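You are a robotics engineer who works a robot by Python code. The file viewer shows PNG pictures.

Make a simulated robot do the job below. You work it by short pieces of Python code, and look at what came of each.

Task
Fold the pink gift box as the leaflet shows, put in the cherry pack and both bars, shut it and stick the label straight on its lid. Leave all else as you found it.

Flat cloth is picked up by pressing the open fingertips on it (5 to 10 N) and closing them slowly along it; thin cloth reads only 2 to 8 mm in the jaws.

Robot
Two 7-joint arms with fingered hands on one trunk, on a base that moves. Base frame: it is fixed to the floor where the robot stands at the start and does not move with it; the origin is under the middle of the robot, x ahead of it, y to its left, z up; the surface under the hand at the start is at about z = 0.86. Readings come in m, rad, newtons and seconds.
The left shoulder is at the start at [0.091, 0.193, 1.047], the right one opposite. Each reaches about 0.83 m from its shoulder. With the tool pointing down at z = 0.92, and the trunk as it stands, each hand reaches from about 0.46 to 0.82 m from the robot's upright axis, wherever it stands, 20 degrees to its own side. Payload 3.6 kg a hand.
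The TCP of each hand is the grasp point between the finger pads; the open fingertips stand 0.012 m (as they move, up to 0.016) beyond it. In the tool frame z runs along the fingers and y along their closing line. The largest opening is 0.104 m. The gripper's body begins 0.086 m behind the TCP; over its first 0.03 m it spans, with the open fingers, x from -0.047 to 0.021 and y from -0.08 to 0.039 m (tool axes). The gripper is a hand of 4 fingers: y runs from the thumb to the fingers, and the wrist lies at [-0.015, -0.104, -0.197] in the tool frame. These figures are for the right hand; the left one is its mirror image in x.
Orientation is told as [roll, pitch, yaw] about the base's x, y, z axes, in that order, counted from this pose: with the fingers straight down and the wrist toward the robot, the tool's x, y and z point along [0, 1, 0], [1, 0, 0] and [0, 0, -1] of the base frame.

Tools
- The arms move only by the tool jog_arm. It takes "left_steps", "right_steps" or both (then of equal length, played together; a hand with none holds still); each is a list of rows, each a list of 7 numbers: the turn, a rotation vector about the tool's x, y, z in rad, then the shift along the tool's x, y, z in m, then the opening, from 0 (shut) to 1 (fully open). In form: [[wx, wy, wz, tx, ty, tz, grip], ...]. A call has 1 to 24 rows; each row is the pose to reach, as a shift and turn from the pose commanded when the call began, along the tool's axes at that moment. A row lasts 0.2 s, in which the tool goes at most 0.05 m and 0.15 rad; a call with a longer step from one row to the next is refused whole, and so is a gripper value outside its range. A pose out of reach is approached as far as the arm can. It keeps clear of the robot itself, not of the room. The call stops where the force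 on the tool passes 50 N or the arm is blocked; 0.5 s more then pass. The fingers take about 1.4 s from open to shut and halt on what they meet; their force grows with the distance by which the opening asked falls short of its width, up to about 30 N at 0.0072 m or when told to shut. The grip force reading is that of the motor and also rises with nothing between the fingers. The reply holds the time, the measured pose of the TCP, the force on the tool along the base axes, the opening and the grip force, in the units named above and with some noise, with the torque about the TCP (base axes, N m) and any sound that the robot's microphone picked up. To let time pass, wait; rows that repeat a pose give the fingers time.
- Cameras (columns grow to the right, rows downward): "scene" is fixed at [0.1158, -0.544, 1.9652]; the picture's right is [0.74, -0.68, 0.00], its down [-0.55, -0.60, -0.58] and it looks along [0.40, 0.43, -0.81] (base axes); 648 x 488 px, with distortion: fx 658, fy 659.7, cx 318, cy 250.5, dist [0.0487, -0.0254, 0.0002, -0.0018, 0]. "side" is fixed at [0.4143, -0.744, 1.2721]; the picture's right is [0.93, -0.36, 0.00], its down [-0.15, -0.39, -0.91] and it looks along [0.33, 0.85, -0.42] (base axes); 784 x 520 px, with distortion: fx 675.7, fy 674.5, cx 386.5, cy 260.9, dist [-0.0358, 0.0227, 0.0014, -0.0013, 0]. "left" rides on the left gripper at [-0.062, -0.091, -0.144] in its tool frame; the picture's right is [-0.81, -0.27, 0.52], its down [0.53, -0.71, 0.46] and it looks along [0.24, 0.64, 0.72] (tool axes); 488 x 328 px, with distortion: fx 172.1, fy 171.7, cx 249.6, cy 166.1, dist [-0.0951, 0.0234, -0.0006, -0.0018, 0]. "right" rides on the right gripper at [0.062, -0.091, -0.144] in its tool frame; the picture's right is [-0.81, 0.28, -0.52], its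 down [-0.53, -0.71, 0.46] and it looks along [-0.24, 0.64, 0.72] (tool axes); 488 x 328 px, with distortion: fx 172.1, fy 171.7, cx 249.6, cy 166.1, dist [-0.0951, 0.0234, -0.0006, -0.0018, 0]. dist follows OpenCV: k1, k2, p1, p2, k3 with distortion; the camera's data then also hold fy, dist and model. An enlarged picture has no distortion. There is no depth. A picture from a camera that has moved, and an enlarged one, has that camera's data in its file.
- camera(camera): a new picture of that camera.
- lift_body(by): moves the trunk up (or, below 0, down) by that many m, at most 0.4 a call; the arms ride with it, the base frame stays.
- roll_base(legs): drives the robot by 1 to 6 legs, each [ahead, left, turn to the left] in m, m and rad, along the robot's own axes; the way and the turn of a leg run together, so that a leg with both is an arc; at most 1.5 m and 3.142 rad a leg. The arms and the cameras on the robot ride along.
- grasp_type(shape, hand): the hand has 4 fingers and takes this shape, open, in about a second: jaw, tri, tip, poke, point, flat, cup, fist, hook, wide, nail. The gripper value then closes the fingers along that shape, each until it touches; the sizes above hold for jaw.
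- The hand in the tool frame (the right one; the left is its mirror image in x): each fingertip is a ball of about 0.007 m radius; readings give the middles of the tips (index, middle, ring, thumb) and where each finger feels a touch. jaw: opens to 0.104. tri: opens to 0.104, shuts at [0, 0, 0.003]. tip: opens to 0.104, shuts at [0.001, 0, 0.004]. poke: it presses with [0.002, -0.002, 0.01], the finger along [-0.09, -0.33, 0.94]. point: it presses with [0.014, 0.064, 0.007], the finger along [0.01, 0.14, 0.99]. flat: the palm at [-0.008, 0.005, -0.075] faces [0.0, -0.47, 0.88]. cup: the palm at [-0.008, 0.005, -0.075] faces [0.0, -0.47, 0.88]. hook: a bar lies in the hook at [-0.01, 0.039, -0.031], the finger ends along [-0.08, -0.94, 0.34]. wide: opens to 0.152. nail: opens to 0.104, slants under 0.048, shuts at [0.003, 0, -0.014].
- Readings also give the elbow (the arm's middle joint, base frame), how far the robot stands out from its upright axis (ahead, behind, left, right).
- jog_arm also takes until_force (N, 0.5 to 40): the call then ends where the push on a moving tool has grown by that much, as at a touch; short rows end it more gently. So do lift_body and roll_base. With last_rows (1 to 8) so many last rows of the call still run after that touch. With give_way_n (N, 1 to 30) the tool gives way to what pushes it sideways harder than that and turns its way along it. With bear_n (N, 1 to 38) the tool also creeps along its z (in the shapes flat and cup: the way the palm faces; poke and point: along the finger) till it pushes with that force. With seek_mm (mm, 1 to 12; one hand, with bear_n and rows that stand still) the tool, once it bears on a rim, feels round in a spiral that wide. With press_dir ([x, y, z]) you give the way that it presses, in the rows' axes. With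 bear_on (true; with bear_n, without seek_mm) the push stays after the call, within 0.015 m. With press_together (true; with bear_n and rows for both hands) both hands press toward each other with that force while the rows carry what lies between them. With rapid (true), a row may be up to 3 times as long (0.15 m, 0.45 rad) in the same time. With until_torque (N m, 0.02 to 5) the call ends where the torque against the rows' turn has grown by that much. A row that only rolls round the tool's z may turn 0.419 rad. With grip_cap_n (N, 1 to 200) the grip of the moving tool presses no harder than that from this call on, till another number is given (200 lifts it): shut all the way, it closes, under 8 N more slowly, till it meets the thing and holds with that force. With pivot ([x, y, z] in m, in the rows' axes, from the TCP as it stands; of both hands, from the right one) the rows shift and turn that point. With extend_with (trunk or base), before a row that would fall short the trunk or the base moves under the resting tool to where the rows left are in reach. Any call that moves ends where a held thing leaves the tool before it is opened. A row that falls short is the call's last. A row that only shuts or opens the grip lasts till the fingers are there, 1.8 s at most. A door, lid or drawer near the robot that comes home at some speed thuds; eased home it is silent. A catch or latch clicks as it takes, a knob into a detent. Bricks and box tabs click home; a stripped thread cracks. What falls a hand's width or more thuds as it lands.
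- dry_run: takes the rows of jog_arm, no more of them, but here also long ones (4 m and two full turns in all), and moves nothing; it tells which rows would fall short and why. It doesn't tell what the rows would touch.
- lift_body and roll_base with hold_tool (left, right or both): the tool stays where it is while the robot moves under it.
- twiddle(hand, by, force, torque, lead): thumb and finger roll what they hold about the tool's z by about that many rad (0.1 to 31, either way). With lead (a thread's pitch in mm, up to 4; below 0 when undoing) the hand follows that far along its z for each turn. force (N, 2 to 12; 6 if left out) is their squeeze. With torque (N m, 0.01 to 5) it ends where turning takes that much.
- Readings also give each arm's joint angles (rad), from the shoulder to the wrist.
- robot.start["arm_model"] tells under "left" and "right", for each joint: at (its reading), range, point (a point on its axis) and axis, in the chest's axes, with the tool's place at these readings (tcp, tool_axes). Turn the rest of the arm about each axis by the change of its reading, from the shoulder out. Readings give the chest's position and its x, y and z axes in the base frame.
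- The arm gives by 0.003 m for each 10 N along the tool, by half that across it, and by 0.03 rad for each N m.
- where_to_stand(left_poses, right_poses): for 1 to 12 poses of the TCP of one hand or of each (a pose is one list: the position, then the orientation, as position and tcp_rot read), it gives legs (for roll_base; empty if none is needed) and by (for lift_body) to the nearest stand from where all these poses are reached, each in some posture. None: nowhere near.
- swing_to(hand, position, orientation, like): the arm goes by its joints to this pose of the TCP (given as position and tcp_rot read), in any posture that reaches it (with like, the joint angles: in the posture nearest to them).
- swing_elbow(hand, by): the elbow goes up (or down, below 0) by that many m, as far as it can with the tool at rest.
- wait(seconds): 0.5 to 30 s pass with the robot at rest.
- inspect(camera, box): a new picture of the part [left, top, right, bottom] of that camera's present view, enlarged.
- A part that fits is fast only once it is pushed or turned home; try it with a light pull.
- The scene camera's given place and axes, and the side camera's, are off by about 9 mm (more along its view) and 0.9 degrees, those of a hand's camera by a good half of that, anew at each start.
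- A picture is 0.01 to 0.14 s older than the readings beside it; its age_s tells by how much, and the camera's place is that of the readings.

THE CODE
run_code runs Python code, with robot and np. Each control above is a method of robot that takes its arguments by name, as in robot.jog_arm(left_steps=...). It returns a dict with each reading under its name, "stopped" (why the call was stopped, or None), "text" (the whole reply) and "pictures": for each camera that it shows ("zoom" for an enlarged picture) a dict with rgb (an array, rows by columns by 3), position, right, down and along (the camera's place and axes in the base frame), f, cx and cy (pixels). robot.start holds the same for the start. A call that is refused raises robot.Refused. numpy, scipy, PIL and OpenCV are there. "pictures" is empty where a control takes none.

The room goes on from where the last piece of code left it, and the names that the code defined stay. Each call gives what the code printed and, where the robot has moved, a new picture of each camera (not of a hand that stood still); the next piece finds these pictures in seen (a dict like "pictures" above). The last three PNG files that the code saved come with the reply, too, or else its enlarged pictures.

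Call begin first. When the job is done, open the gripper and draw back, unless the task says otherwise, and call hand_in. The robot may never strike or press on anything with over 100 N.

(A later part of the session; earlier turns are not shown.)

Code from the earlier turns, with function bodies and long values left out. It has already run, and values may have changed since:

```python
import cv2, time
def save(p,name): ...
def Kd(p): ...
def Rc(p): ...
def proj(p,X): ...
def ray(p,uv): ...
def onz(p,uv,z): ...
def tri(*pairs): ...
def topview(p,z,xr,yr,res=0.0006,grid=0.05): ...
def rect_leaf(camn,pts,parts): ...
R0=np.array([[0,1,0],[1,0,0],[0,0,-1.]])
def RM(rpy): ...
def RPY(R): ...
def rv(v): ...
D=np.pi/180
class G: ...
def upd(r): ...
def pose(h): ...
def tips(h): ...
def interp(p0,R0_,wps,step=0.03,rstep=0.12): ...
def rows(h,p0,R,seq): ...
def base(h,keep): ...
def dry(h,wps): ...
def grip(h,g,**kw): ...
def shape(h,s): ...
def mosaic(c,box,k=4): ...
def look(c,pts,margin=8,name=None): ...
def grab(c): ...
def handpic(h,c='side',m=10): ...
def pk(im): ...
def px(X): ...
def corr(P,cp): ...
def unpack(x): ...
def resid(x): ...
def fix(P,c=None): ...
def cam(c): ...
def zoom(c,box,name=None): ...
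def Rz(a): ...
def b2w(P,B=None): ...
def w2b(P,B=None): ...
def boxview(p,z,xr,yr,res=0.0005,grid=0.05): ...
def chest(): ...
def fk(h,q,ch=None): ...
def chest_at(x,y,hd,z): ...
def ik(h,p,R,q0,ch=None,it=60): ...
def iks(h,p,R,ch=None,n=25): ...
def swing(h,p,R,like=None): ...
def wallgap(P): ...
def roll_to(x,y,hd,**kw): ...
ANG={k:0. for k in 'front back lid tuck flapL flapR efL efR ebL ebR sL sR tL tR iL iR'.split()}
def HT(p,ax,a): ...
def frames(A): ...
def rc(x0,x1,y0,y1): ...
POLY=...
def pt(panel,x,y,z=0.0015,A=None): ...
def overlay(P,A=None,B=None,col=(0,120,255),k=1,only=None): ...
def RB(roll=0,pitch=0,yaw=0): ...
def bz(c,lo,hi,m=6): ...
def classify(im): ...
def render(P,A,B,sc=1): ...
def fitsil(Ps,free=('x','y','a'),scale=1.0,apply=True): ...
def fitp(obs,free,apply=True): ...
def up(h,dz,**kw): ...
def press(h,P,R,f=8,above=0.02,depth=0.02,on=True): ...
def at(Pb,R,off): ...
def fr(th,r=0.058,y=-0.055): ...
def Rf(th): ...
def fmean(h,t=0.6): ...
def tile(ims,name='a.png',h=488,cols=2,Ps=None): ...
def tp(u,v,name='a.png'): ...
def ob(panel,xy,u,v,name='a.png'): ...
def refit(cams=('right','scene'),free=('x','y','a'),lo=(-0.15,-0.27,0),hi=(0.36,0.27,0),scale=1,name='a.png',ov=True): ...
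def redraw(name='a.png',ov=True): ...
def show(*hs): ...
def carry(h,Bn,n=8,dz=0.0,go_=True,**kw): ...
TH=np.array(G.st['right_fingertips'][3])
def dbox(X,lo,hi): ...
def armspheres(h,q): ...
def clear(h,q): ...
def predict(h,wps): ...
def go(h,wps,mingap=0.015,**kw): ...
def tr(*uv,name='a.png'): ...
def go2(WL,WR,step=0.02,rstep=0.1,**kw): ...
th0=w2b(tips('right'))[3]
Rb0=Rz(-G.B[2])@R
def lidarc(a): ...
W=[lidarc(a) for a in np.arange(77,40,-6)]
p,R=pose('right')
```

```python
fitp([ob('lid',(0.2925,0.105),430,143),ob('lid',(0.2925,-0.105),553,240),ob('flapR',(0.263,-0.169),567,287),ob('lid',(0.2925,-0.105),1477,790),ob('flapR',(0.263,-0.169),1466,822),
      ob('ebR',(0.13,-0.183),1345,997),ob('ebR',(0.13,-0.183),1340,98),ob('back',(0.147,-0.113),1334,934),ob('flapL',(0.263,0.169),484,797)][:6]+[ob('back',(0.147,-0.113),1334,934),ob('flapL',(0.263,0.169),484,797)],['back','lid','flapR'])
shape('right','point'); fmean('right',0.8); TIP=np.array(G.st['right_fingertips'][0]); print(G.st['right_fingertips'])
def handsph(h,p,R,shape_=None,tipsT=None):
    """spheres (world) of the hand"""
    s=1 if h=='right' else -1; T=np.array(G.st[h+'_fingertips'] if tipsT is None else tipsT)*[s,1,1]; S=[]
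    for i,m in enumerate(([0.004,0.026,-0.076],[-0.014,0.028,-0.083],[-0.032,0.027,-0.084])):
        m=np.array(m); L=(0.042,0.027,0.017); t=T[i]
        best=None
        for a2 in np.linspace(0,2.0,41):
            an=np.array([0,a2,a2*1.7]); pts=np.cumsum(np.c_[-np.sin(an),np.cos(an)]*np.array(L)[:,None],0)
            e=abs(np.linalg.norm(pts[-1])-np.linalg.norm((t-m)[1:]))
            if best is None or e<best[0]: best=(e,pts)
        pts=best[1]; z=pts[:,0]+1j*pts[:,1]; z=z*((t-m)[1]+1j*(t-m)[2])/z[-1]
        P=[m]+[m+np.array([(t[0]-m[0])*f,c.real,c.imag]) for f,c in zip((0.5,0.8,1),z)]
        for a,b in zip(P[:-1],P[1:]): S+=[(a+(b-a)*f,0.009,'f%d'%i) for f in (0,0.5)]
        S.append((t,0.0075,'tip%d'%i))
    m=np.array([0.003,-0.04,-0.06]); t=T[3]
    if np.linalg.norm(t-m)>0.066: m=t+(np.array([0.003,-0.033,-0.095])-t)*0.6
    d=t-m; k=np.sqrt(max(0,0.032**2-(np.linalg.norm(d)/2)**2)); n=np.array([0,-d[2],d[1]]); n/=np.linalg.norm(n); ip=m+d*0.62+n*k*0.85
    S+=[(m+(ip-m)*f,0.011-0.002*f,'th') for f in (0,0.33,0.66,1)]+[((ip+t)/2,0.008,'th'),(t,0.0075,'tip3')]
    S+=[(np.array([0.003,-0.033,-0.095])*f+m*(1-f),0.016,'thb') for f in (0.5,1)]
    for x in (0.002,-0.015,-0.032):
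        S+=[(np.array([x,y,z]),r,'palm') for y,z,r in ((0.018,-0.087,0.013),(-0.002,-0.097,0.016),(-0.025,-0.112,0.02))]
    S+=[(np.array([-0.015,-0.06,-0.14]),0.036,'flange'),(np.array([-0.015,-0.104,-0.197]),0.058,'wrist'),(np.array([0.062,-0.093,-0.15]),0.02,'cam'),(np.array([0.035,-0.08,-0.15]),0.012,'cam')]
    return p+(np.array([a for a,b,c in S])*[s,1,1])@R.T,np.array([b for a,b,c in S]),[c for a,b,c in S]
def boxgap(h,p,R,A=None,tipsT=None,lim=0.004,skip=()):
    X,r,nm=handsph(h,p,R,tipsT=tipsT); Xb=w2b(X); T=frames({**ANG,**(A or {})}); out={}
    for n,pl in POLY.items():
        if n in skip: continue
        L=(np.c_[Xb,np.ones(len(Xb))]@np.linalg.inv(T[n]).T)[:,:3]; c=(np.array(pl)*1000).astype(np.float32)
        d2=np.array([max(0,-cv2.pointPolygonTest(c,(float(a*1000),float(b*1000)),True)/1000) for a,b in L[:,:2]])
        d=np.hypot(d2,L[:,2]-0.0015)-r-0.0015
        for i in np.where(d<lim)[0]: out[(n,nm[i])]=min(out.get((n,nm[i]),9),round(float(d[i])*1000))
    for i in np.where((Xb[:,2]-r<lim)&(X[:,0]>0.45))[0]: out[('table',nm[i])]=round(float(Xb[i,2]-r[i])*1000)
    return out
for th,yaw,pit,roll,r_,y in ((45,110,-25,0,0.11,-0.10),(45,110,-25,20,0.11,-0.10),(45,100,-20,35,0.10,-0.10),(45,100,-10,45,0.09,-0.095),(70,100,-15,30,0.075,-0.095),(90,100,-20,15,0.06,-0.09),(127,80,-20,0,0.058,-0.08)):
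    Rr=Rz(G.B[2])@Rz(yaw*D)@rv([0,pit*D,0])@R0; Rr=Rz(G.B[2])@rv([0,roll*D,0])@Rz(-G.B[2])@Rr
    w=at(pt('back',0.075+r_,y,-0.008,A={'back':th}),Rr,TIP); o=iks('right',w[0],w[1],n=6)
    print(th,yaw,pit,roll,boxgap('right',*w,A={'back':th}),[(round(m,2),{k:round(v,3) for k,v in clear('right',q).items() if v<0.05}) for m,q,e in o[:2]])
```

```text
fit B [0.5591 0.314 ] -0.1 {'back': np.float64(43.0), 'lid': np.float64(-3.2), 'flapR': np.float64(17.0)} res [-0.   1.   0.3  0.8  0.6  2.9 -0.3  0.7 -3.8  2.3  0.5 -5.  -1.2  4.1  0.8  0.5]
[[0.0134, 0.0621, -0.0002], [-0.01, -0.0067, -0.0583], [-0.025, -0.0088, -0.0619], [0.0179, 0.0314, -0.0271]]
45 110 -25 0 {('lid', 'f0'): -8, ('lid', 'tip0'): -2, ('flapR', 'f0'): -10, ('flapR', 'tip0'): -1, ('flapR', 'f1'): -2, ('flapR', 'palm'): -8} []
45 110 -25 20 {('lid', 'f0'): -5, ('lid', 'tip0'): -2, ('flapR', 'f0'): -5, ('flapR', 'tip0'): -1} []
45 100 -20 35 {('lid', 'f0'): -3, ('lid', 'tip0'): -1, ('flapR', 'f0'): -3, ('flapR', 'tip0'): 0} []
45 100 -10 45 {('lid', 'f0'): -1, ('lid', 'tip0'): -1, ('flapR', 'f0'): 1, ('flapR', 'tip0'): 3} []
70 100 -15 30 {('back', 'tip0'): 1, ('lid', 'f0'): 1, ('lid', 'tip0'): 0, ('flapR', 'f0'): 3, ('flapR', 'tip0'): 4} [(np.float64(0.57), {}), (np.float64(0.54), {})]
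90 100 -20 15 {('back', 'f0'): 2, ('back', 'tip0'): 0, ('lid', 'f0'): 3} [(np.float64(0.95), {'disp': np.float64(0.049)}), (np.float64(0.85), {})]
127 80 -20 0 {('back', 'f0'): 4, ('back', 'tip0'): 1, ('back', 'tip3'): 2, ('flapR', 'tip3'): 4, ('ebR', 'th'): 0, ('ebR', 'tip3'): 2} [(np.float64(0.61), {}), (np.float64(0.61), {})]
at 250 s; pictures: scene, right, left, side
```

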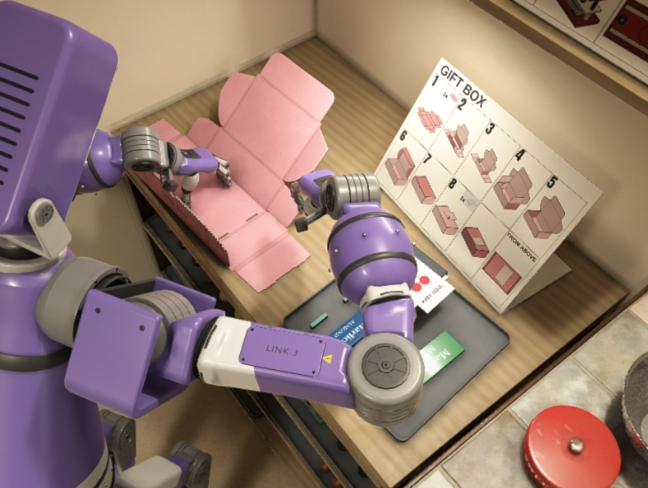

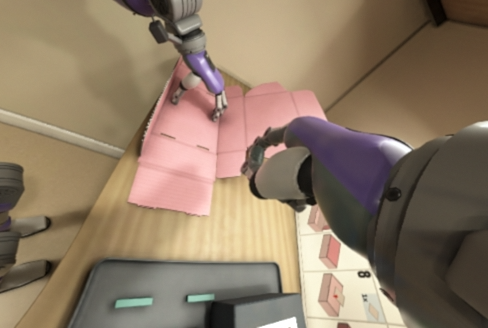

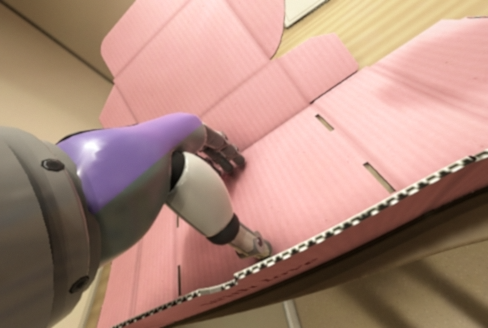

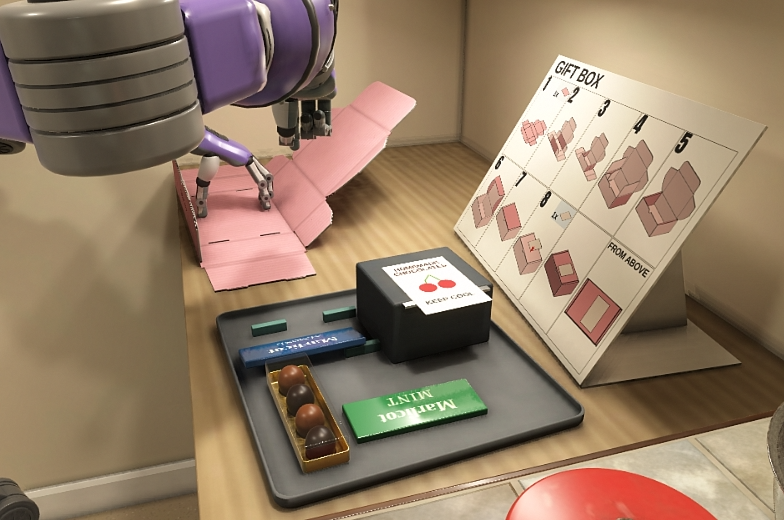

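```python
up('left',0.11,quiet=True)
roll_to(0.125,0.045,29*D,hold_tool='left')
Rl=RB(0,0,0)
for rr in (-6,6):
    R_=RB(rr,0,0); print(rr,(np.array([[-0.0062,0.0578,0.0036],[0.0108,0.0588,0.0039],[0.028,0.0603,-0.0003]])@R_.T)[:,2])
Rl=RB(-6,0,0)
W=[(b2w([-0.062,-0.06,0.125]),Rl,1.0),(b2w([-0.062,-0.06,0.014]),Rl,1.0)]
print(predict('left',W)); dry('left',W)
JO=np.array([[-0.0062,0.0578,0.0036],[0.0108,0.0588,0.0039],[0.028,0.0603,-0.0003],[-0.0002,-0.0596,0.0016]])
print(boxgap('left',*W[1][:2],A={'back':130,'lid':0},tipsT=JO,lim=0.015))
def Rbk(yaw,pit,roll): return Rz(G.B[2])@rv([0,roll*D,0])@Rz(yaw*D)@rv([0,pit*D,0])@R0
KEY=np.array([(36,88,-22,18,0.112,-0.135),(50,90,-20,20,0.105,-0.12),(70,98,-16,25,0.08,-0.10),(90,100,-20,12,0.06,-0.088),(110,92,-18,2,0.058,-0.08),(135,85,-15,-10,0.056,-0.075)])
def bk(th):
    k=[np.interp(th,KEY[:,0],KEY[:,i]) for i in range(1,6)]
    return at(pt('back',0.075+k[3],k[4],-0.008,A={'back':th}),Rbk(*k[:3]),TIP)
for th in (36,43,50,60,70,80,90,110,130):
    w=bk(th); print(th,boxgap('right',*w,A={'back':max(th,43)},lim=0.002),predict('right',[w]))
```

```text
base [0.1239, 0.049, 0.504] [0.588, 0.26, 0.4, 0.569] None
L box [0.0013 0.0021 0.1142] rpyB [-0.2 -1.2  0.1] F [0.2, -0.1, -1.0] w 0.0861 gf 0.0 elb [0.24 0.48 1.05] q [ 1.46  0.52 -0.94  2.    0.79 -1.51  0.64] touch None
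R box [ 0.0758 -0.2862  0.1701] rpyB [ 0.1 -4.9 74.1] F [0.4, -0.1, -0.2] w 0.0 gf 0.1 elb [ 0.46 -0.34  1.2 ] q [ 2.76  1.5  -2.23  2.13  1.8  -0.88 -0.22] touch None
-6 [-0.0029 -0.005  -0.0026]
6 [-0.0042 -0.0027  0.0032]
{'ok': True, 'near': 'table', 'gap': 0.082, 'margin': 0.24, 'q': array([ 1.16,  0.58, -1.05,  2.18,  0.57, -1.38,  0.8 ]), 'elb': array([0.18, 0.47, 0.99])}
every row is in reach
left fingertips at the last pose, as now bent (base frame): [[0.548, 0.247, 0.872], [0.548, 0.264, 0.871], [0.548, 0.281, 0.873], [0.445, 0.253, 0.873]]
{('base', 'f0'): 7, ('base', 'tip0'): 1, ('base', 'f1'): 6, ('base', 'tip1'): -2, ('base', 'f2'): 8, ('base', 'tip2'): 1, ('front', 'thb'): 9, ('lid', 'f1'): 9, ('lid', 'f2'): 9, ('lid', 'palm'): 9, ('tuck', 'wrist'): -1, ('table', 'f0'): 10, ('table', 'tip0'): 4, ('table', 'f1'): 9, ('table', 'tip1'): 1, ('table', 'f2'): 11, ('table', 'tip2'): 4}
36 {} {'ok': True, 'near': 'disp', 'gap': 0.034, 'margin': 0.03, 'q': array([ 1.82,  0.94, -1.79,  1.13,  2.83, -0.91, -1.34]), 'elb': array([ 0.56, -0.2 ,  1.14])}
43 {('flapR', 'f0'): -3} {'ok': True, 'near': 'disp', 'gap': 0.046, 'margin': 0.03, 'q': array([ 1.87,  0.94, -1.83,  1.17,  2.83, -0.91, -1.3 ]), 'elb': array([ 0.57, -0.2 ,  1.15])}
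50 {('flapR', 'f0'): -1} {'ok': True, 'near': 'disp', 'gap': 0.057, 'margin': 0.03, 'q': array([ 1.91,  0.94, -1.87,  1.21,  2.83, -0.91, -1.27]), 'elb': array([ 0.57, -0.2 ,  1.16])}
60 {('lid', 'f0'): 1, ('lid', 'tip0'): 1, ('flapR', 'f0'): 0, ('flapR', 'tip0'): 1} {'ok': True, 'near': 'disp', 'gap': 0.065, 'margin': 0.03, 'q': array([ 1.91,  0.89, -1.88,  1.18,  2.83, -0.98, -1.26]), 'elb': array([ 0.57, -0.18,  1.16])}
70 {('lid', 'f0'): 0, ('lid', 'tip0'): 0, ('flapR', 'f0'): 0, ('flapR', 'tip0'): 1} {'ok': True, 'near': 'disp', 'gap': 0.07, 'margin': 0.03, 'q': array([ 1.89,  0.83, -1.86,  1.13,  2.83, -1.06, -1.26]), 'elb': array([ 0.58, -0.16,  1.15])}
80 {('back', 'tip0'): 1, ('lid', 'f0'): 1, ('lid', 'tip0'): 1} {'ok': True, 'near': 'disp', 'gap': 0.07, 'margin': 0.03, 'q': array([ 1.91,  0.89, -1.9 ,  1.29,  2.83, -0.9 , -1.35]), 'elb': array([ 0.57, -0.18,  1.16])}
90 {('back', 'tip0'): 0} {'ok': True, 'near': 'disp', 'gap': 0.067, 'margin': 0.04, 'q': array([ 1.91,  0.93, -1.91,  1.4 ,  2.82, -0.77, -1.44]), 'elb': array([ 0.57, -0.19,  1.16])}
110 {('back', 'tip0'): 0} {'ok': True, 'near': 'disp', 'gap': 0.085, 'margin': 0.27, 'q': array([ 2.  ,  1.04, -1.97,  1.77,  2.4 , -0.37, -1.07]), 'elb': array([ 0.56, -0.23,  1.17])}
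130 {('back', 'tip0'): 0} {'ok': True, 'near': 'disp', 'gap': 0.098, 'margin': 0.21, 'q': array([ 2.12,  1.05, -2.15,  2.02,  0.96, -0.19,  0.31]), 'elb': array([ 0.55, -0.23,  1.19])}
at 253 s; pictures: scene, right, left, side
```

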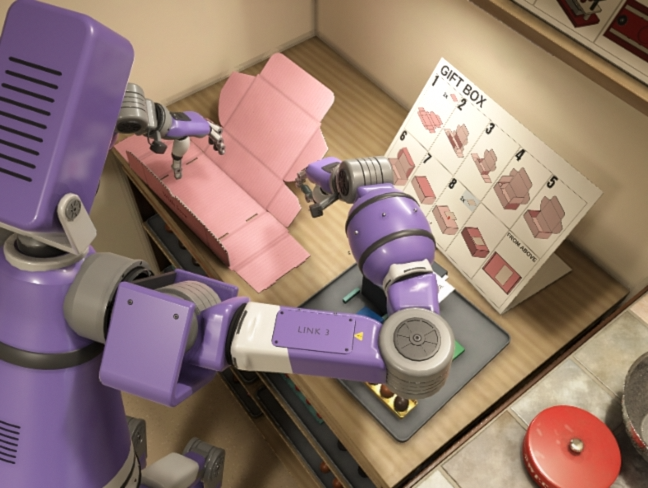

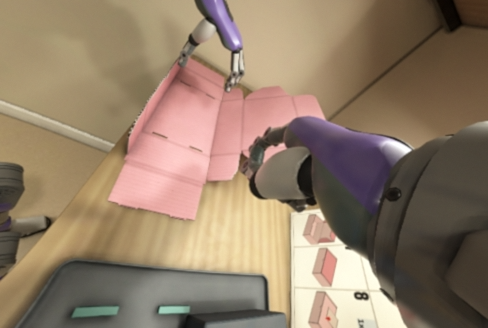

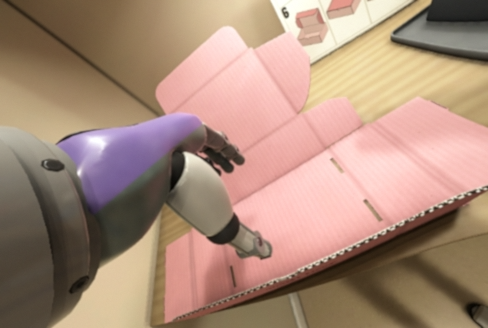

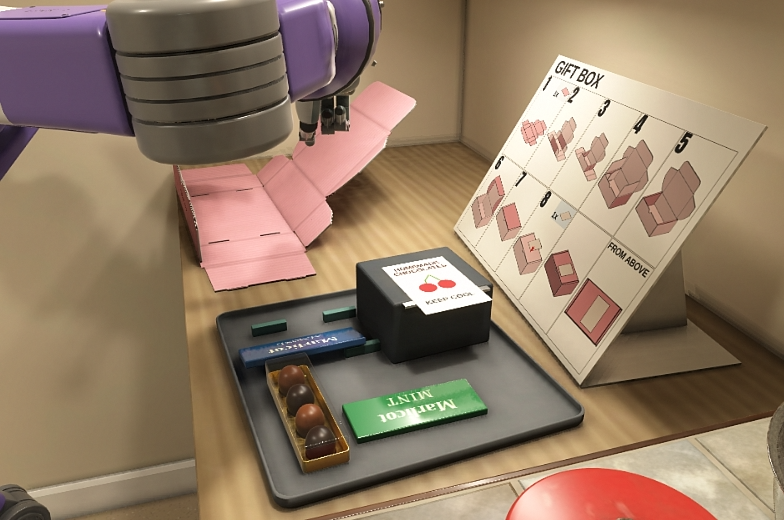

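```python
go('left',[W[0]])
press('left',[-0.062,-0.06,0.015],Rl,f=20,above=0.012); print(w2b(tips('left')))
upd(robot.swing_elbow(hand='right',by=-0.08)); show('right')
w=bk(36); wa=(w[0]+Rz(G.B[2])@[0.005,-0.06,0.0],w[1]); wb=(w[0]+Rz(G.B[2])@[-0.02,-0.075,0.07],RB(0,-10,82))
W=[wb,wa,w]+[bk(t) for t in (45,60,70,80,90,110,130)]
print(predict('right',W[:3]),predict('right',W)); dry('right',W)
print([boxgap('right',p,R) for p,R,_ in interp(*pose('right'),W[:3],0.03,0.2)])
```

```text
L box [-0.0622 -0.0608  0.1259] rpyB [-5.8  0.1 -0.1] F [0.2, 0.1, 0.5] w 0.103 gf 0.0 elb [0.23 0.48 1.03] q [ 1.39  0.51 -0.91  2.27  0.82 -1.65  0.85] touch None
L box [-0.0604 -0.0607  0.0128] rpyB [-5.4 -1.9  0. ] F [-5.1, 1.3, 18.0] w 0.1018 gf 0.1 elb [0.18 0.47 0.99] q [ 1.14  0.58 -1.05  2.19  0.52 -1.35  0.79] touch [None, [0.0161, 0.061, 0.0115], None, None]
[[-0.0039 -0.0664  0.0121]
 [-0.0014 -0.0502  0.0105]
 [ 0.0003 -0.0327  0.0113]
 [-0.1192 -0.0605  0.0092]]
R box [ 0.0749 -0.2847  0.1695] rpyB [ 0.1 -5.  73.9] F [0.3, -0.5, 0.0] w 0.0 gf 0.0 elb [ 0.47 -0.33  1.13] q [ 0.87  1.34 -0.18  2.13  1.64 -1.16 -0.18] touch None
{'ok': True, 'near': 'disp', 'gap': 0.017, 'margin': 0.47, 'q': array([ 1.17,  0.7 , -0.42,  1.12,  1.8 , -1.32, -0.94]), 'elb': array([ 0.52, -0.17,  1.02])} {'ok': True, 'near': 'disp', 'gap': 0.012, 'margin': 0.47, 'q': array([ 0.87,  0.84, -0.53,  2.01,  1.16, -0.92, -0.41]), 'elb': array([ 0.48, -0.23,  1.  ])}
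every row is in reach
right fingertips at the last pose, as now bent (base frame): [[0.604, 0.236, 0.912], [0.618, 0.153, 0.951], [0.632, 0.149, 0.956], [0.596, 0.199, 0.928]]
[{}, {}, {}, {}, {}, {}, {}, {}, {}, {}]
at 261 s; pictures: scene, left, side
```

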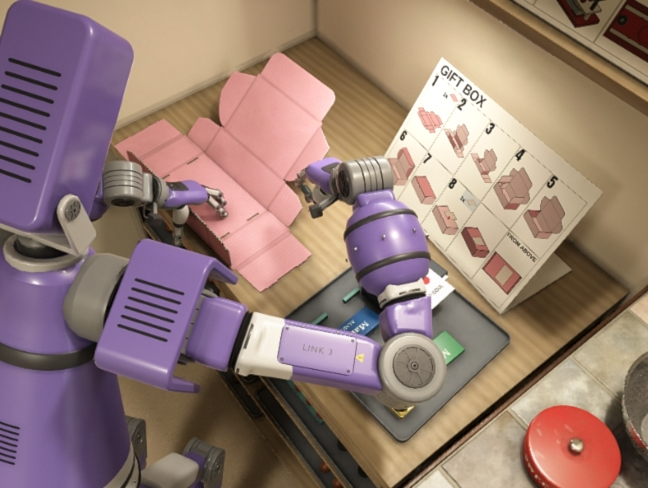

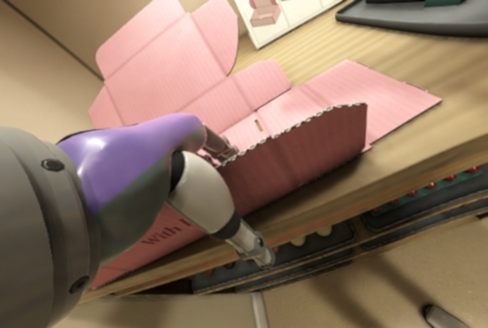

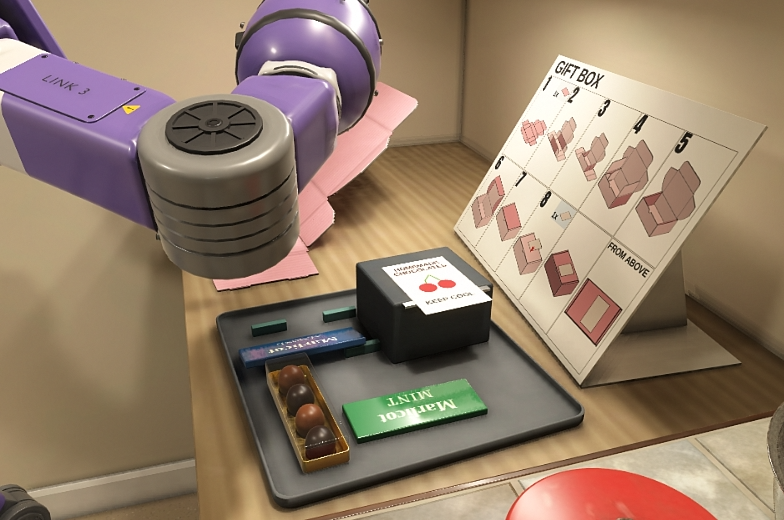

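```python
upd(robot.swing_elbow(hand='right',by=0.035)); show('right')
refit(('scene','left'),free=None,lo=(-0.1,-0.2,0),hi=(0.28,0.2,0.25),name='b.png')
print(predict('right',W[:3]),predict('right',W))
go('right',W[:2],step=0.02); go('right',[W[2]],step=0.012)
for ts in ((42,48,54,60),(65,70,75,80,85,90)):
    go('right',[bk(t) for t in ts],step=0.01,rstep=0.06)
ANG.update(back=88,lid=0)
refit(('scene','left','right','side'),free=None,lo=(-0.1,-0.2,0),hi=(0.15,0.2,0.28));
```

```text
R box [ 0.0752 -0.2847  0.1694] rpyB [ 0.1 -5.  74.1] F [0.4, 0.1, -0.3] w 0.0 gf 0.0 elb [ 0.46 -0.33  1.16] q [ 1.    1.43 -0.38  2.13  1.69 -1.05 -0.19] touch None
{'ok': True, 'near': 'disp', 'gap': 0.022, 'margin': 0.48, 'q': array([ 1.2 ,  0.75, -0.53,  1.11,  1.89, -1.26, -0.96]), 'elb': array([ 0.53, -0.18,  1.03])} {'ok': True, 'near': 'disp', 'gap': 0.018, 'margin': 0.48, 'q': array([ 0.95,  0.92, -0.67,  2.01,  1.19, -0.82, -0.36]), 'elb': array([ 0.49, -0.24,  1.02])}
R box [ 0.1798 -0.2544  0.0335] rpyB [ 19.3 -20.6  81. ] F [0.2, 0.4, 1.4] w 0.0 gf 0.1 elb [ 0.52 -0.21  1.04] q [ 1.14  0.84 -0.48  1.09  1.96 -1.34 -1.04] touch None
R box [ 0.1733 -0.1933  0.0342] rpyB [ 19.5 -19.9  80.9] F [0.0, 0.1, 0.3] w 0.0 gf 0.0 elb [ 0.53 -0.18  1.03] q [ 1.2   0.75 -0.52  1.12  1.88 -1.27 -0.94] touch None
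R box [ 0.1392 -0.1681  0.051 ] rpyB [ 23.6 -18.3  86.7] F [1.6, -0.3, 0.3] w 0.096 gf 0.1 elb [ 0.54 -0.17  1.04] q [ 1.26  0.72 -0.6   1.17  1.9  -1.35 -0.86] touch [[0.0197, 0.0637, -0.0172], None, None, None]
R box [ 0.1054 -0.1437  0.0418] rpyB [ 12.8 -22.5  95. ] F [4.0, -4.2, 8.1] w 0.0 gf 0.1 elb [ 0.52 -0.18  1.01] q [ 1.13  0.74 -0.56  1.4   1.86 -1.22 -0.95] touch [[0.0206, 0.0743, 0.0012], None, None, None]
at 271 s; pictures: scene, right, side, b.png, a.png
```

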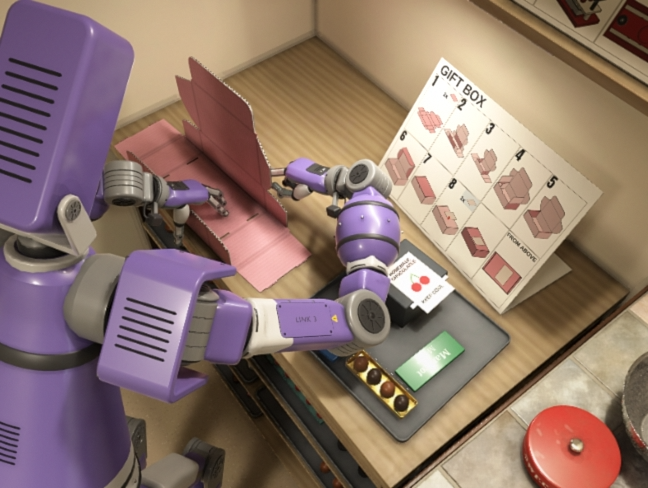

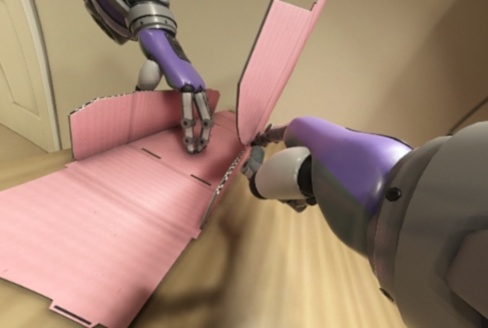

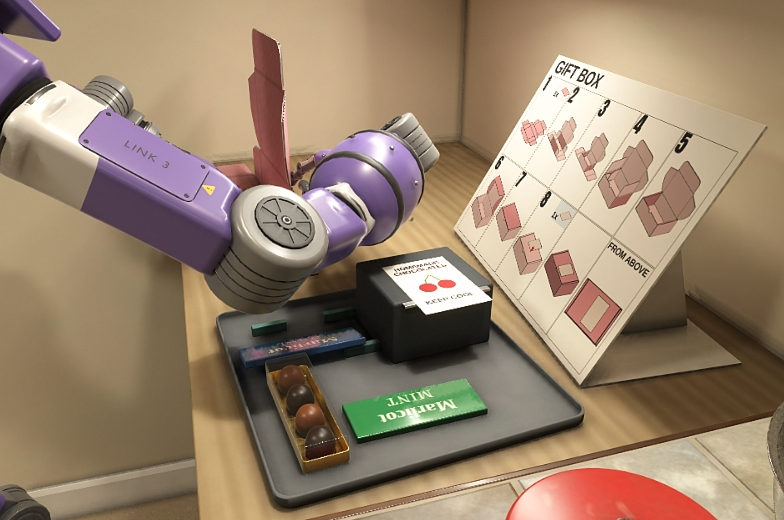

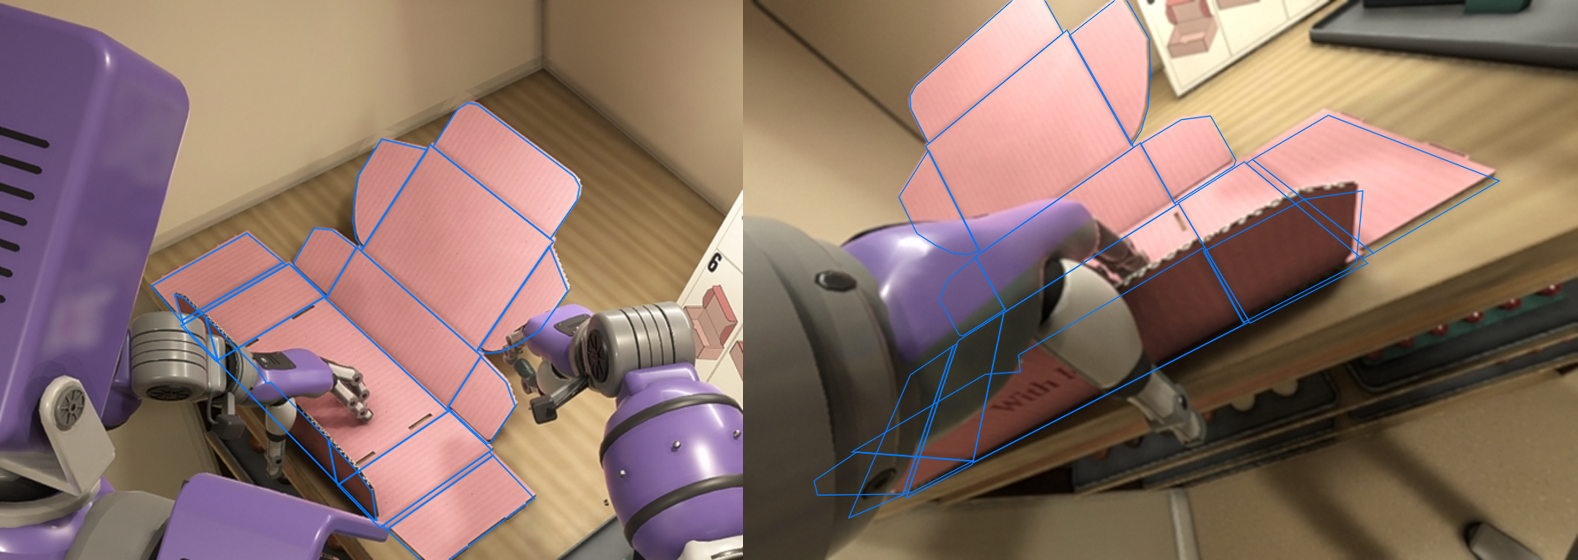

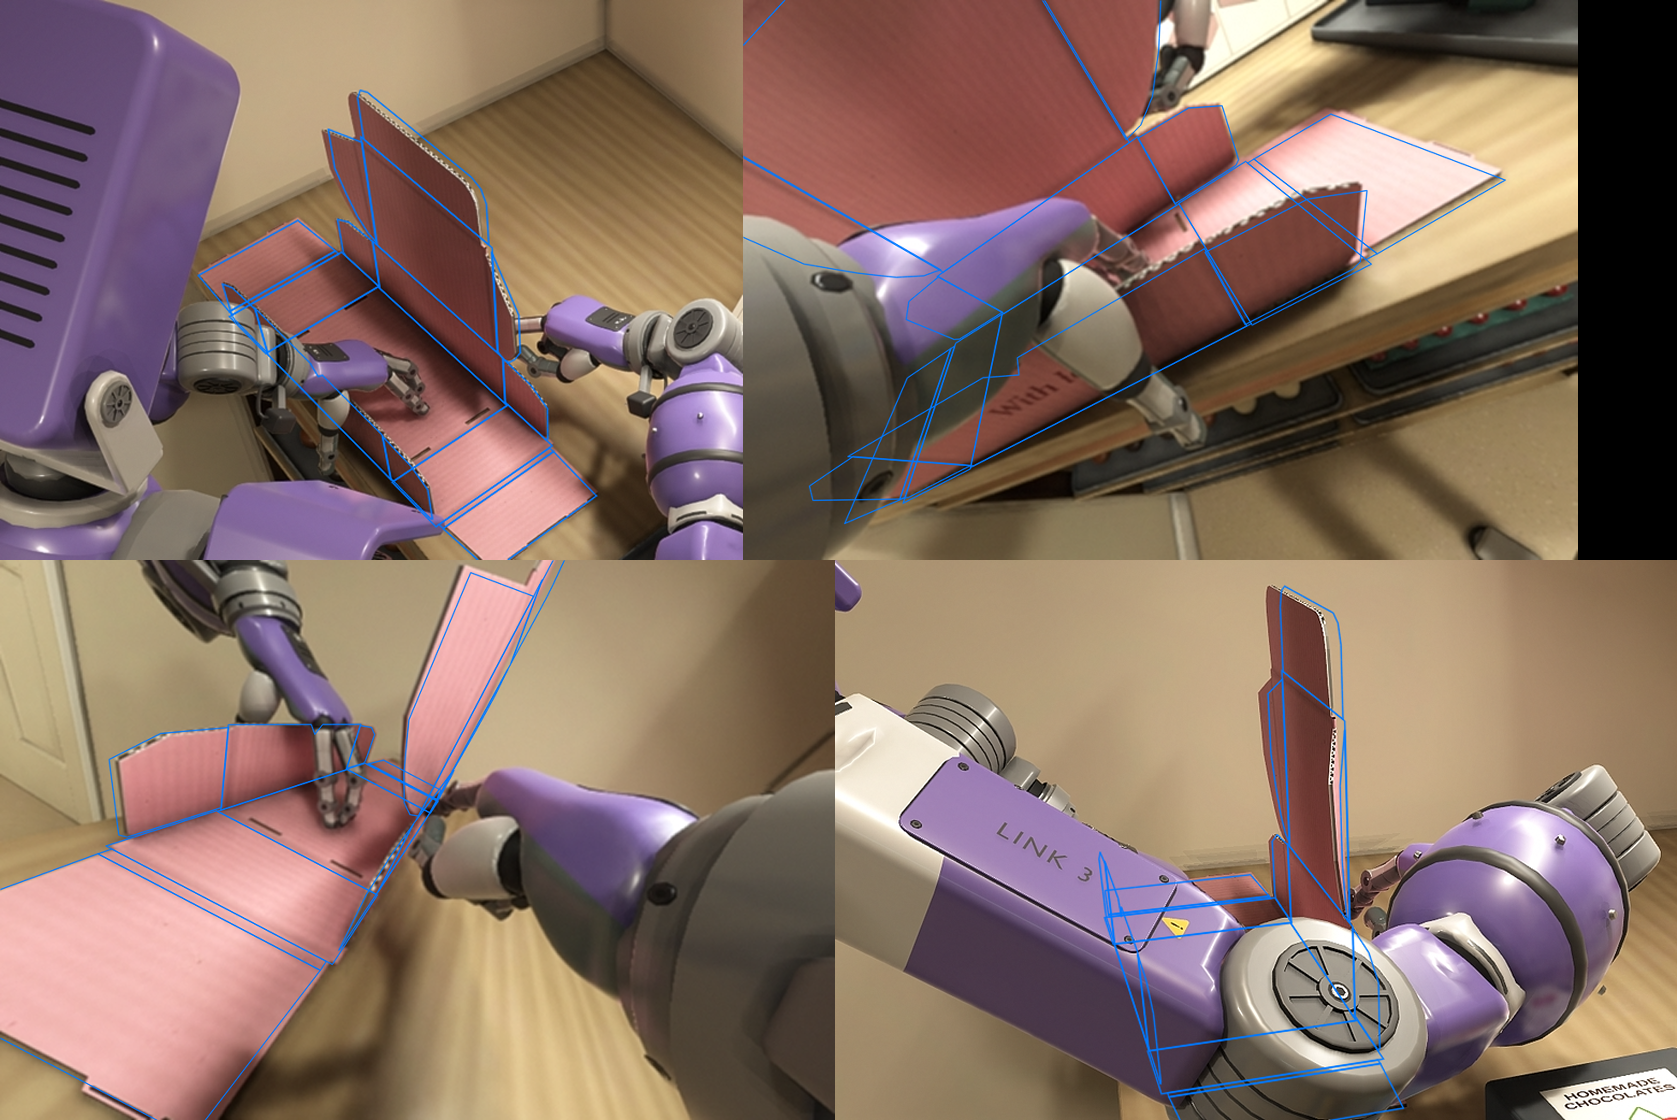

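```python
print(fmean('right'),G.st['right_torque'],G.st['right_fingertips'][0],w2b(tips('right'))[0],clear('right',G.st['right_joint angles']))
upd(robot.swing_elbow(hand='right',by=0.05)); print(fmean('right')); show('right')
a=bz('right',(0.07,-0.11,0.04),(0.11,-0.06,0.09),m=2); b=bz('side',(0.06,-0.12,0.04),(0.13,-0.06,0.11),m=2); G.Ps=[a,b]; redraw(ov=False)
```

```text
[ 2.5 -3.6  9.4] [0.68, 0.29, -0.1] [0.0154, 0.0682, -0.0005] [ 0.0846 -0.0836  0.0726] {'disp': np.float64(0.02028442809351129), 'tray': np.float64(0.04060592504334955), 'table': np.float64(0.08010592504334953), 'leaf': np.float64(0.12984569514517366), 'wall': np.float64(0.45523206982310793)}
[ 2.6 -0.6 -1.4]
R box [ 0.1037 -0.143   0.0358] rpyB [ 12.7 -21.1  95.1] F [2.6, -0.6, -1.4] w 0.0959 gf 0.0 elb [ 0.54 -0.2   1.07] q [ 1.36  0.88 -1.02  1.4   2.14 -1.   -1.04] touch [[0.0183, 0.0617, 0.0074], None, None, None]
at 273 s; pictures: scene, right, side, a.png
```

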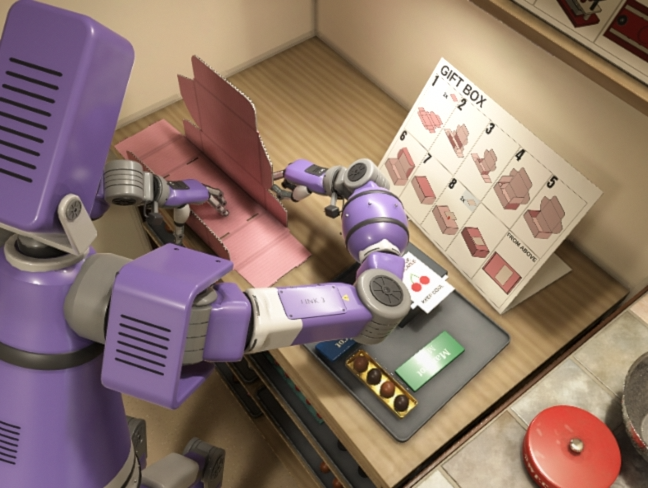

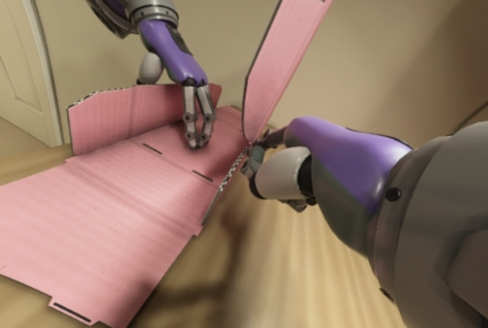

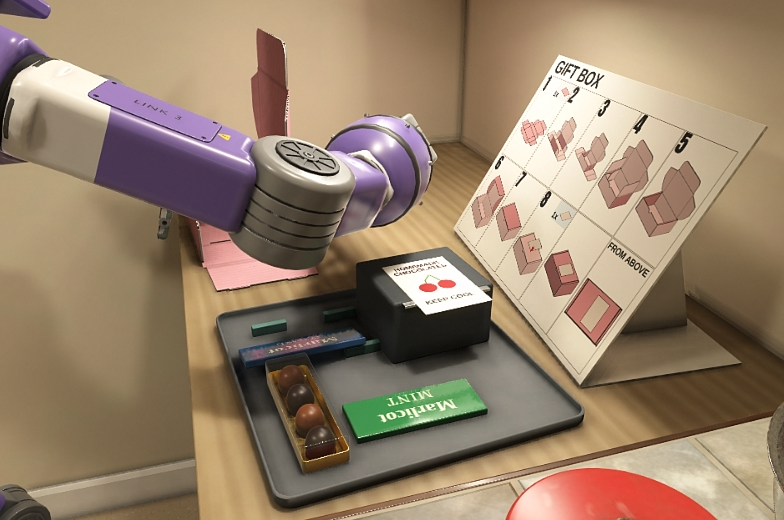

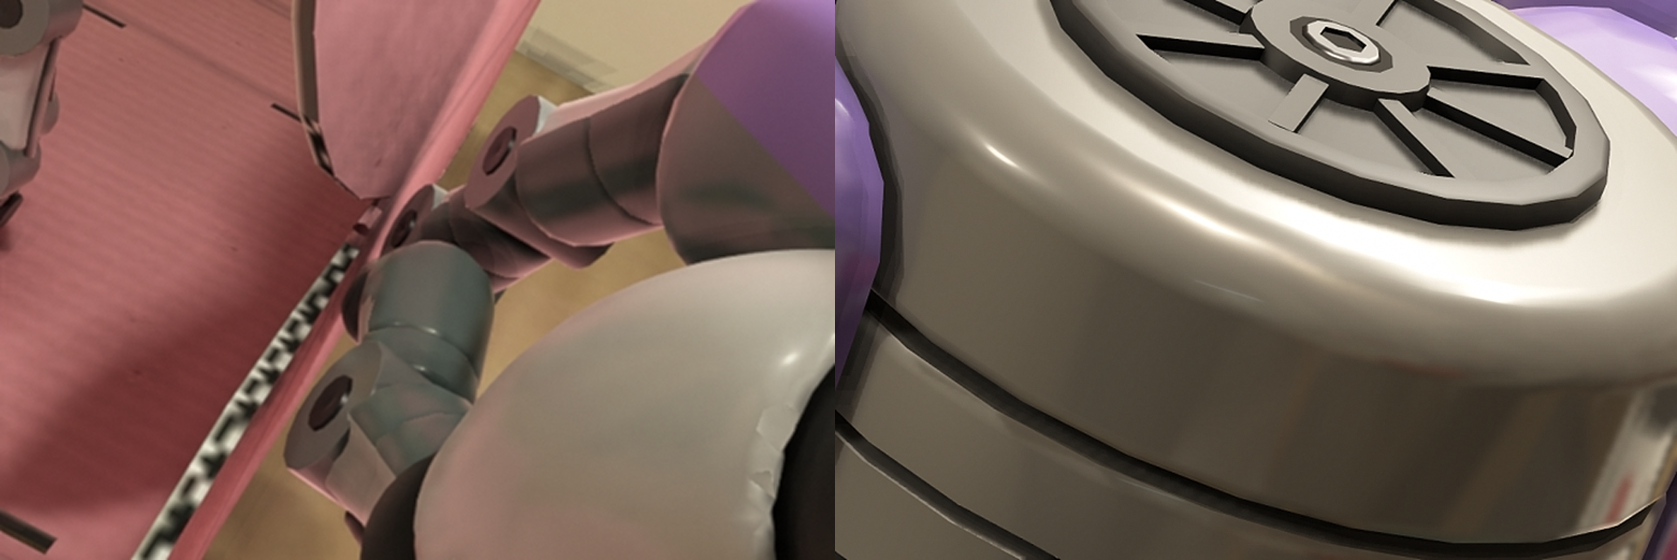

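```python
KEY=np.array([(36,88,-22,18,0.112,-0.135),(50,90,-20,20,0.105,-0.12),(70,98,-16,25,0.06,-0.09),(90,100,-20,12,0.06,-0.088),(110,98,-18,5,0.057,-0.083),(135,95,-15,-4,0.055,-0.08)])
W=[bk(t) for t in (95,100,105,110,115,120,126)]
print(predict('right',W),[boxgap('right',*bk(t),A={'back':t},lim=0.005) for t in (100,126)])
go('right',W,step=0.008,rstep=0.06); print(fmean('right'),G.st['left_contact_force'])
ANG.update(back=124)
refit(('scene','right'),free=None,lo=(-0.1,-0.2,0),hi=(0.15,0.2,0.28),name='b.png')
go('right',[bk(t) for t in (120,110,100,90,80,72)],step=0.008,rstep=0.06); fmean('right',2)
ANG.update(back=88)
refit(('scene','left','right','side'),free=None,lo=(-0.1,-0.2,0),hi=(0.15,0.2,0.28));
```

```text
{'ok': True, 'near': 'disp', 'gap': 0.043, 'margin': 0.72, 'q': array([ 1.38,  1.02, -1.14,  1.79,  1.78, -0.71, -0.74]), 'elb': array([ 0.53, -0.24,  1.09])} [{('back', 'f0'): 3, ('back', 'tip0'): 0}, {('back', 'f0'): 3, ('back', 'tip0'): -1}]
R box [ 0.0714 -0.1373  0.0377] rpyB [ -1.  -17.   96.1] F [1.6, -0.2, 2.3] w 0.0 gf 0.0 elb [ 0.53 -0.24  1.08] q [ 1.36  1.02 -1.11  1.79  1.8  -0.71 -0.76] touch [[0.0188, 0.0689, 0.0037], None, None, None]
[2.1 1.  2.6] [2.3, 0.2, 20.2]
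R box [ 0.1129 -0.1472  0.0305] rpyB [ 24.7 -17.9  91.2] F [0.1, 0.7, -0.4] w 0.0 gf 0.0 elb [ 0.55 -0.16  1.06] q [ 1.43  0.78 -1.06  1.14  2.21 -1.2  -1.  ] touch None
at 280 s; pictures: scene, right, side, b.png, a.png
```

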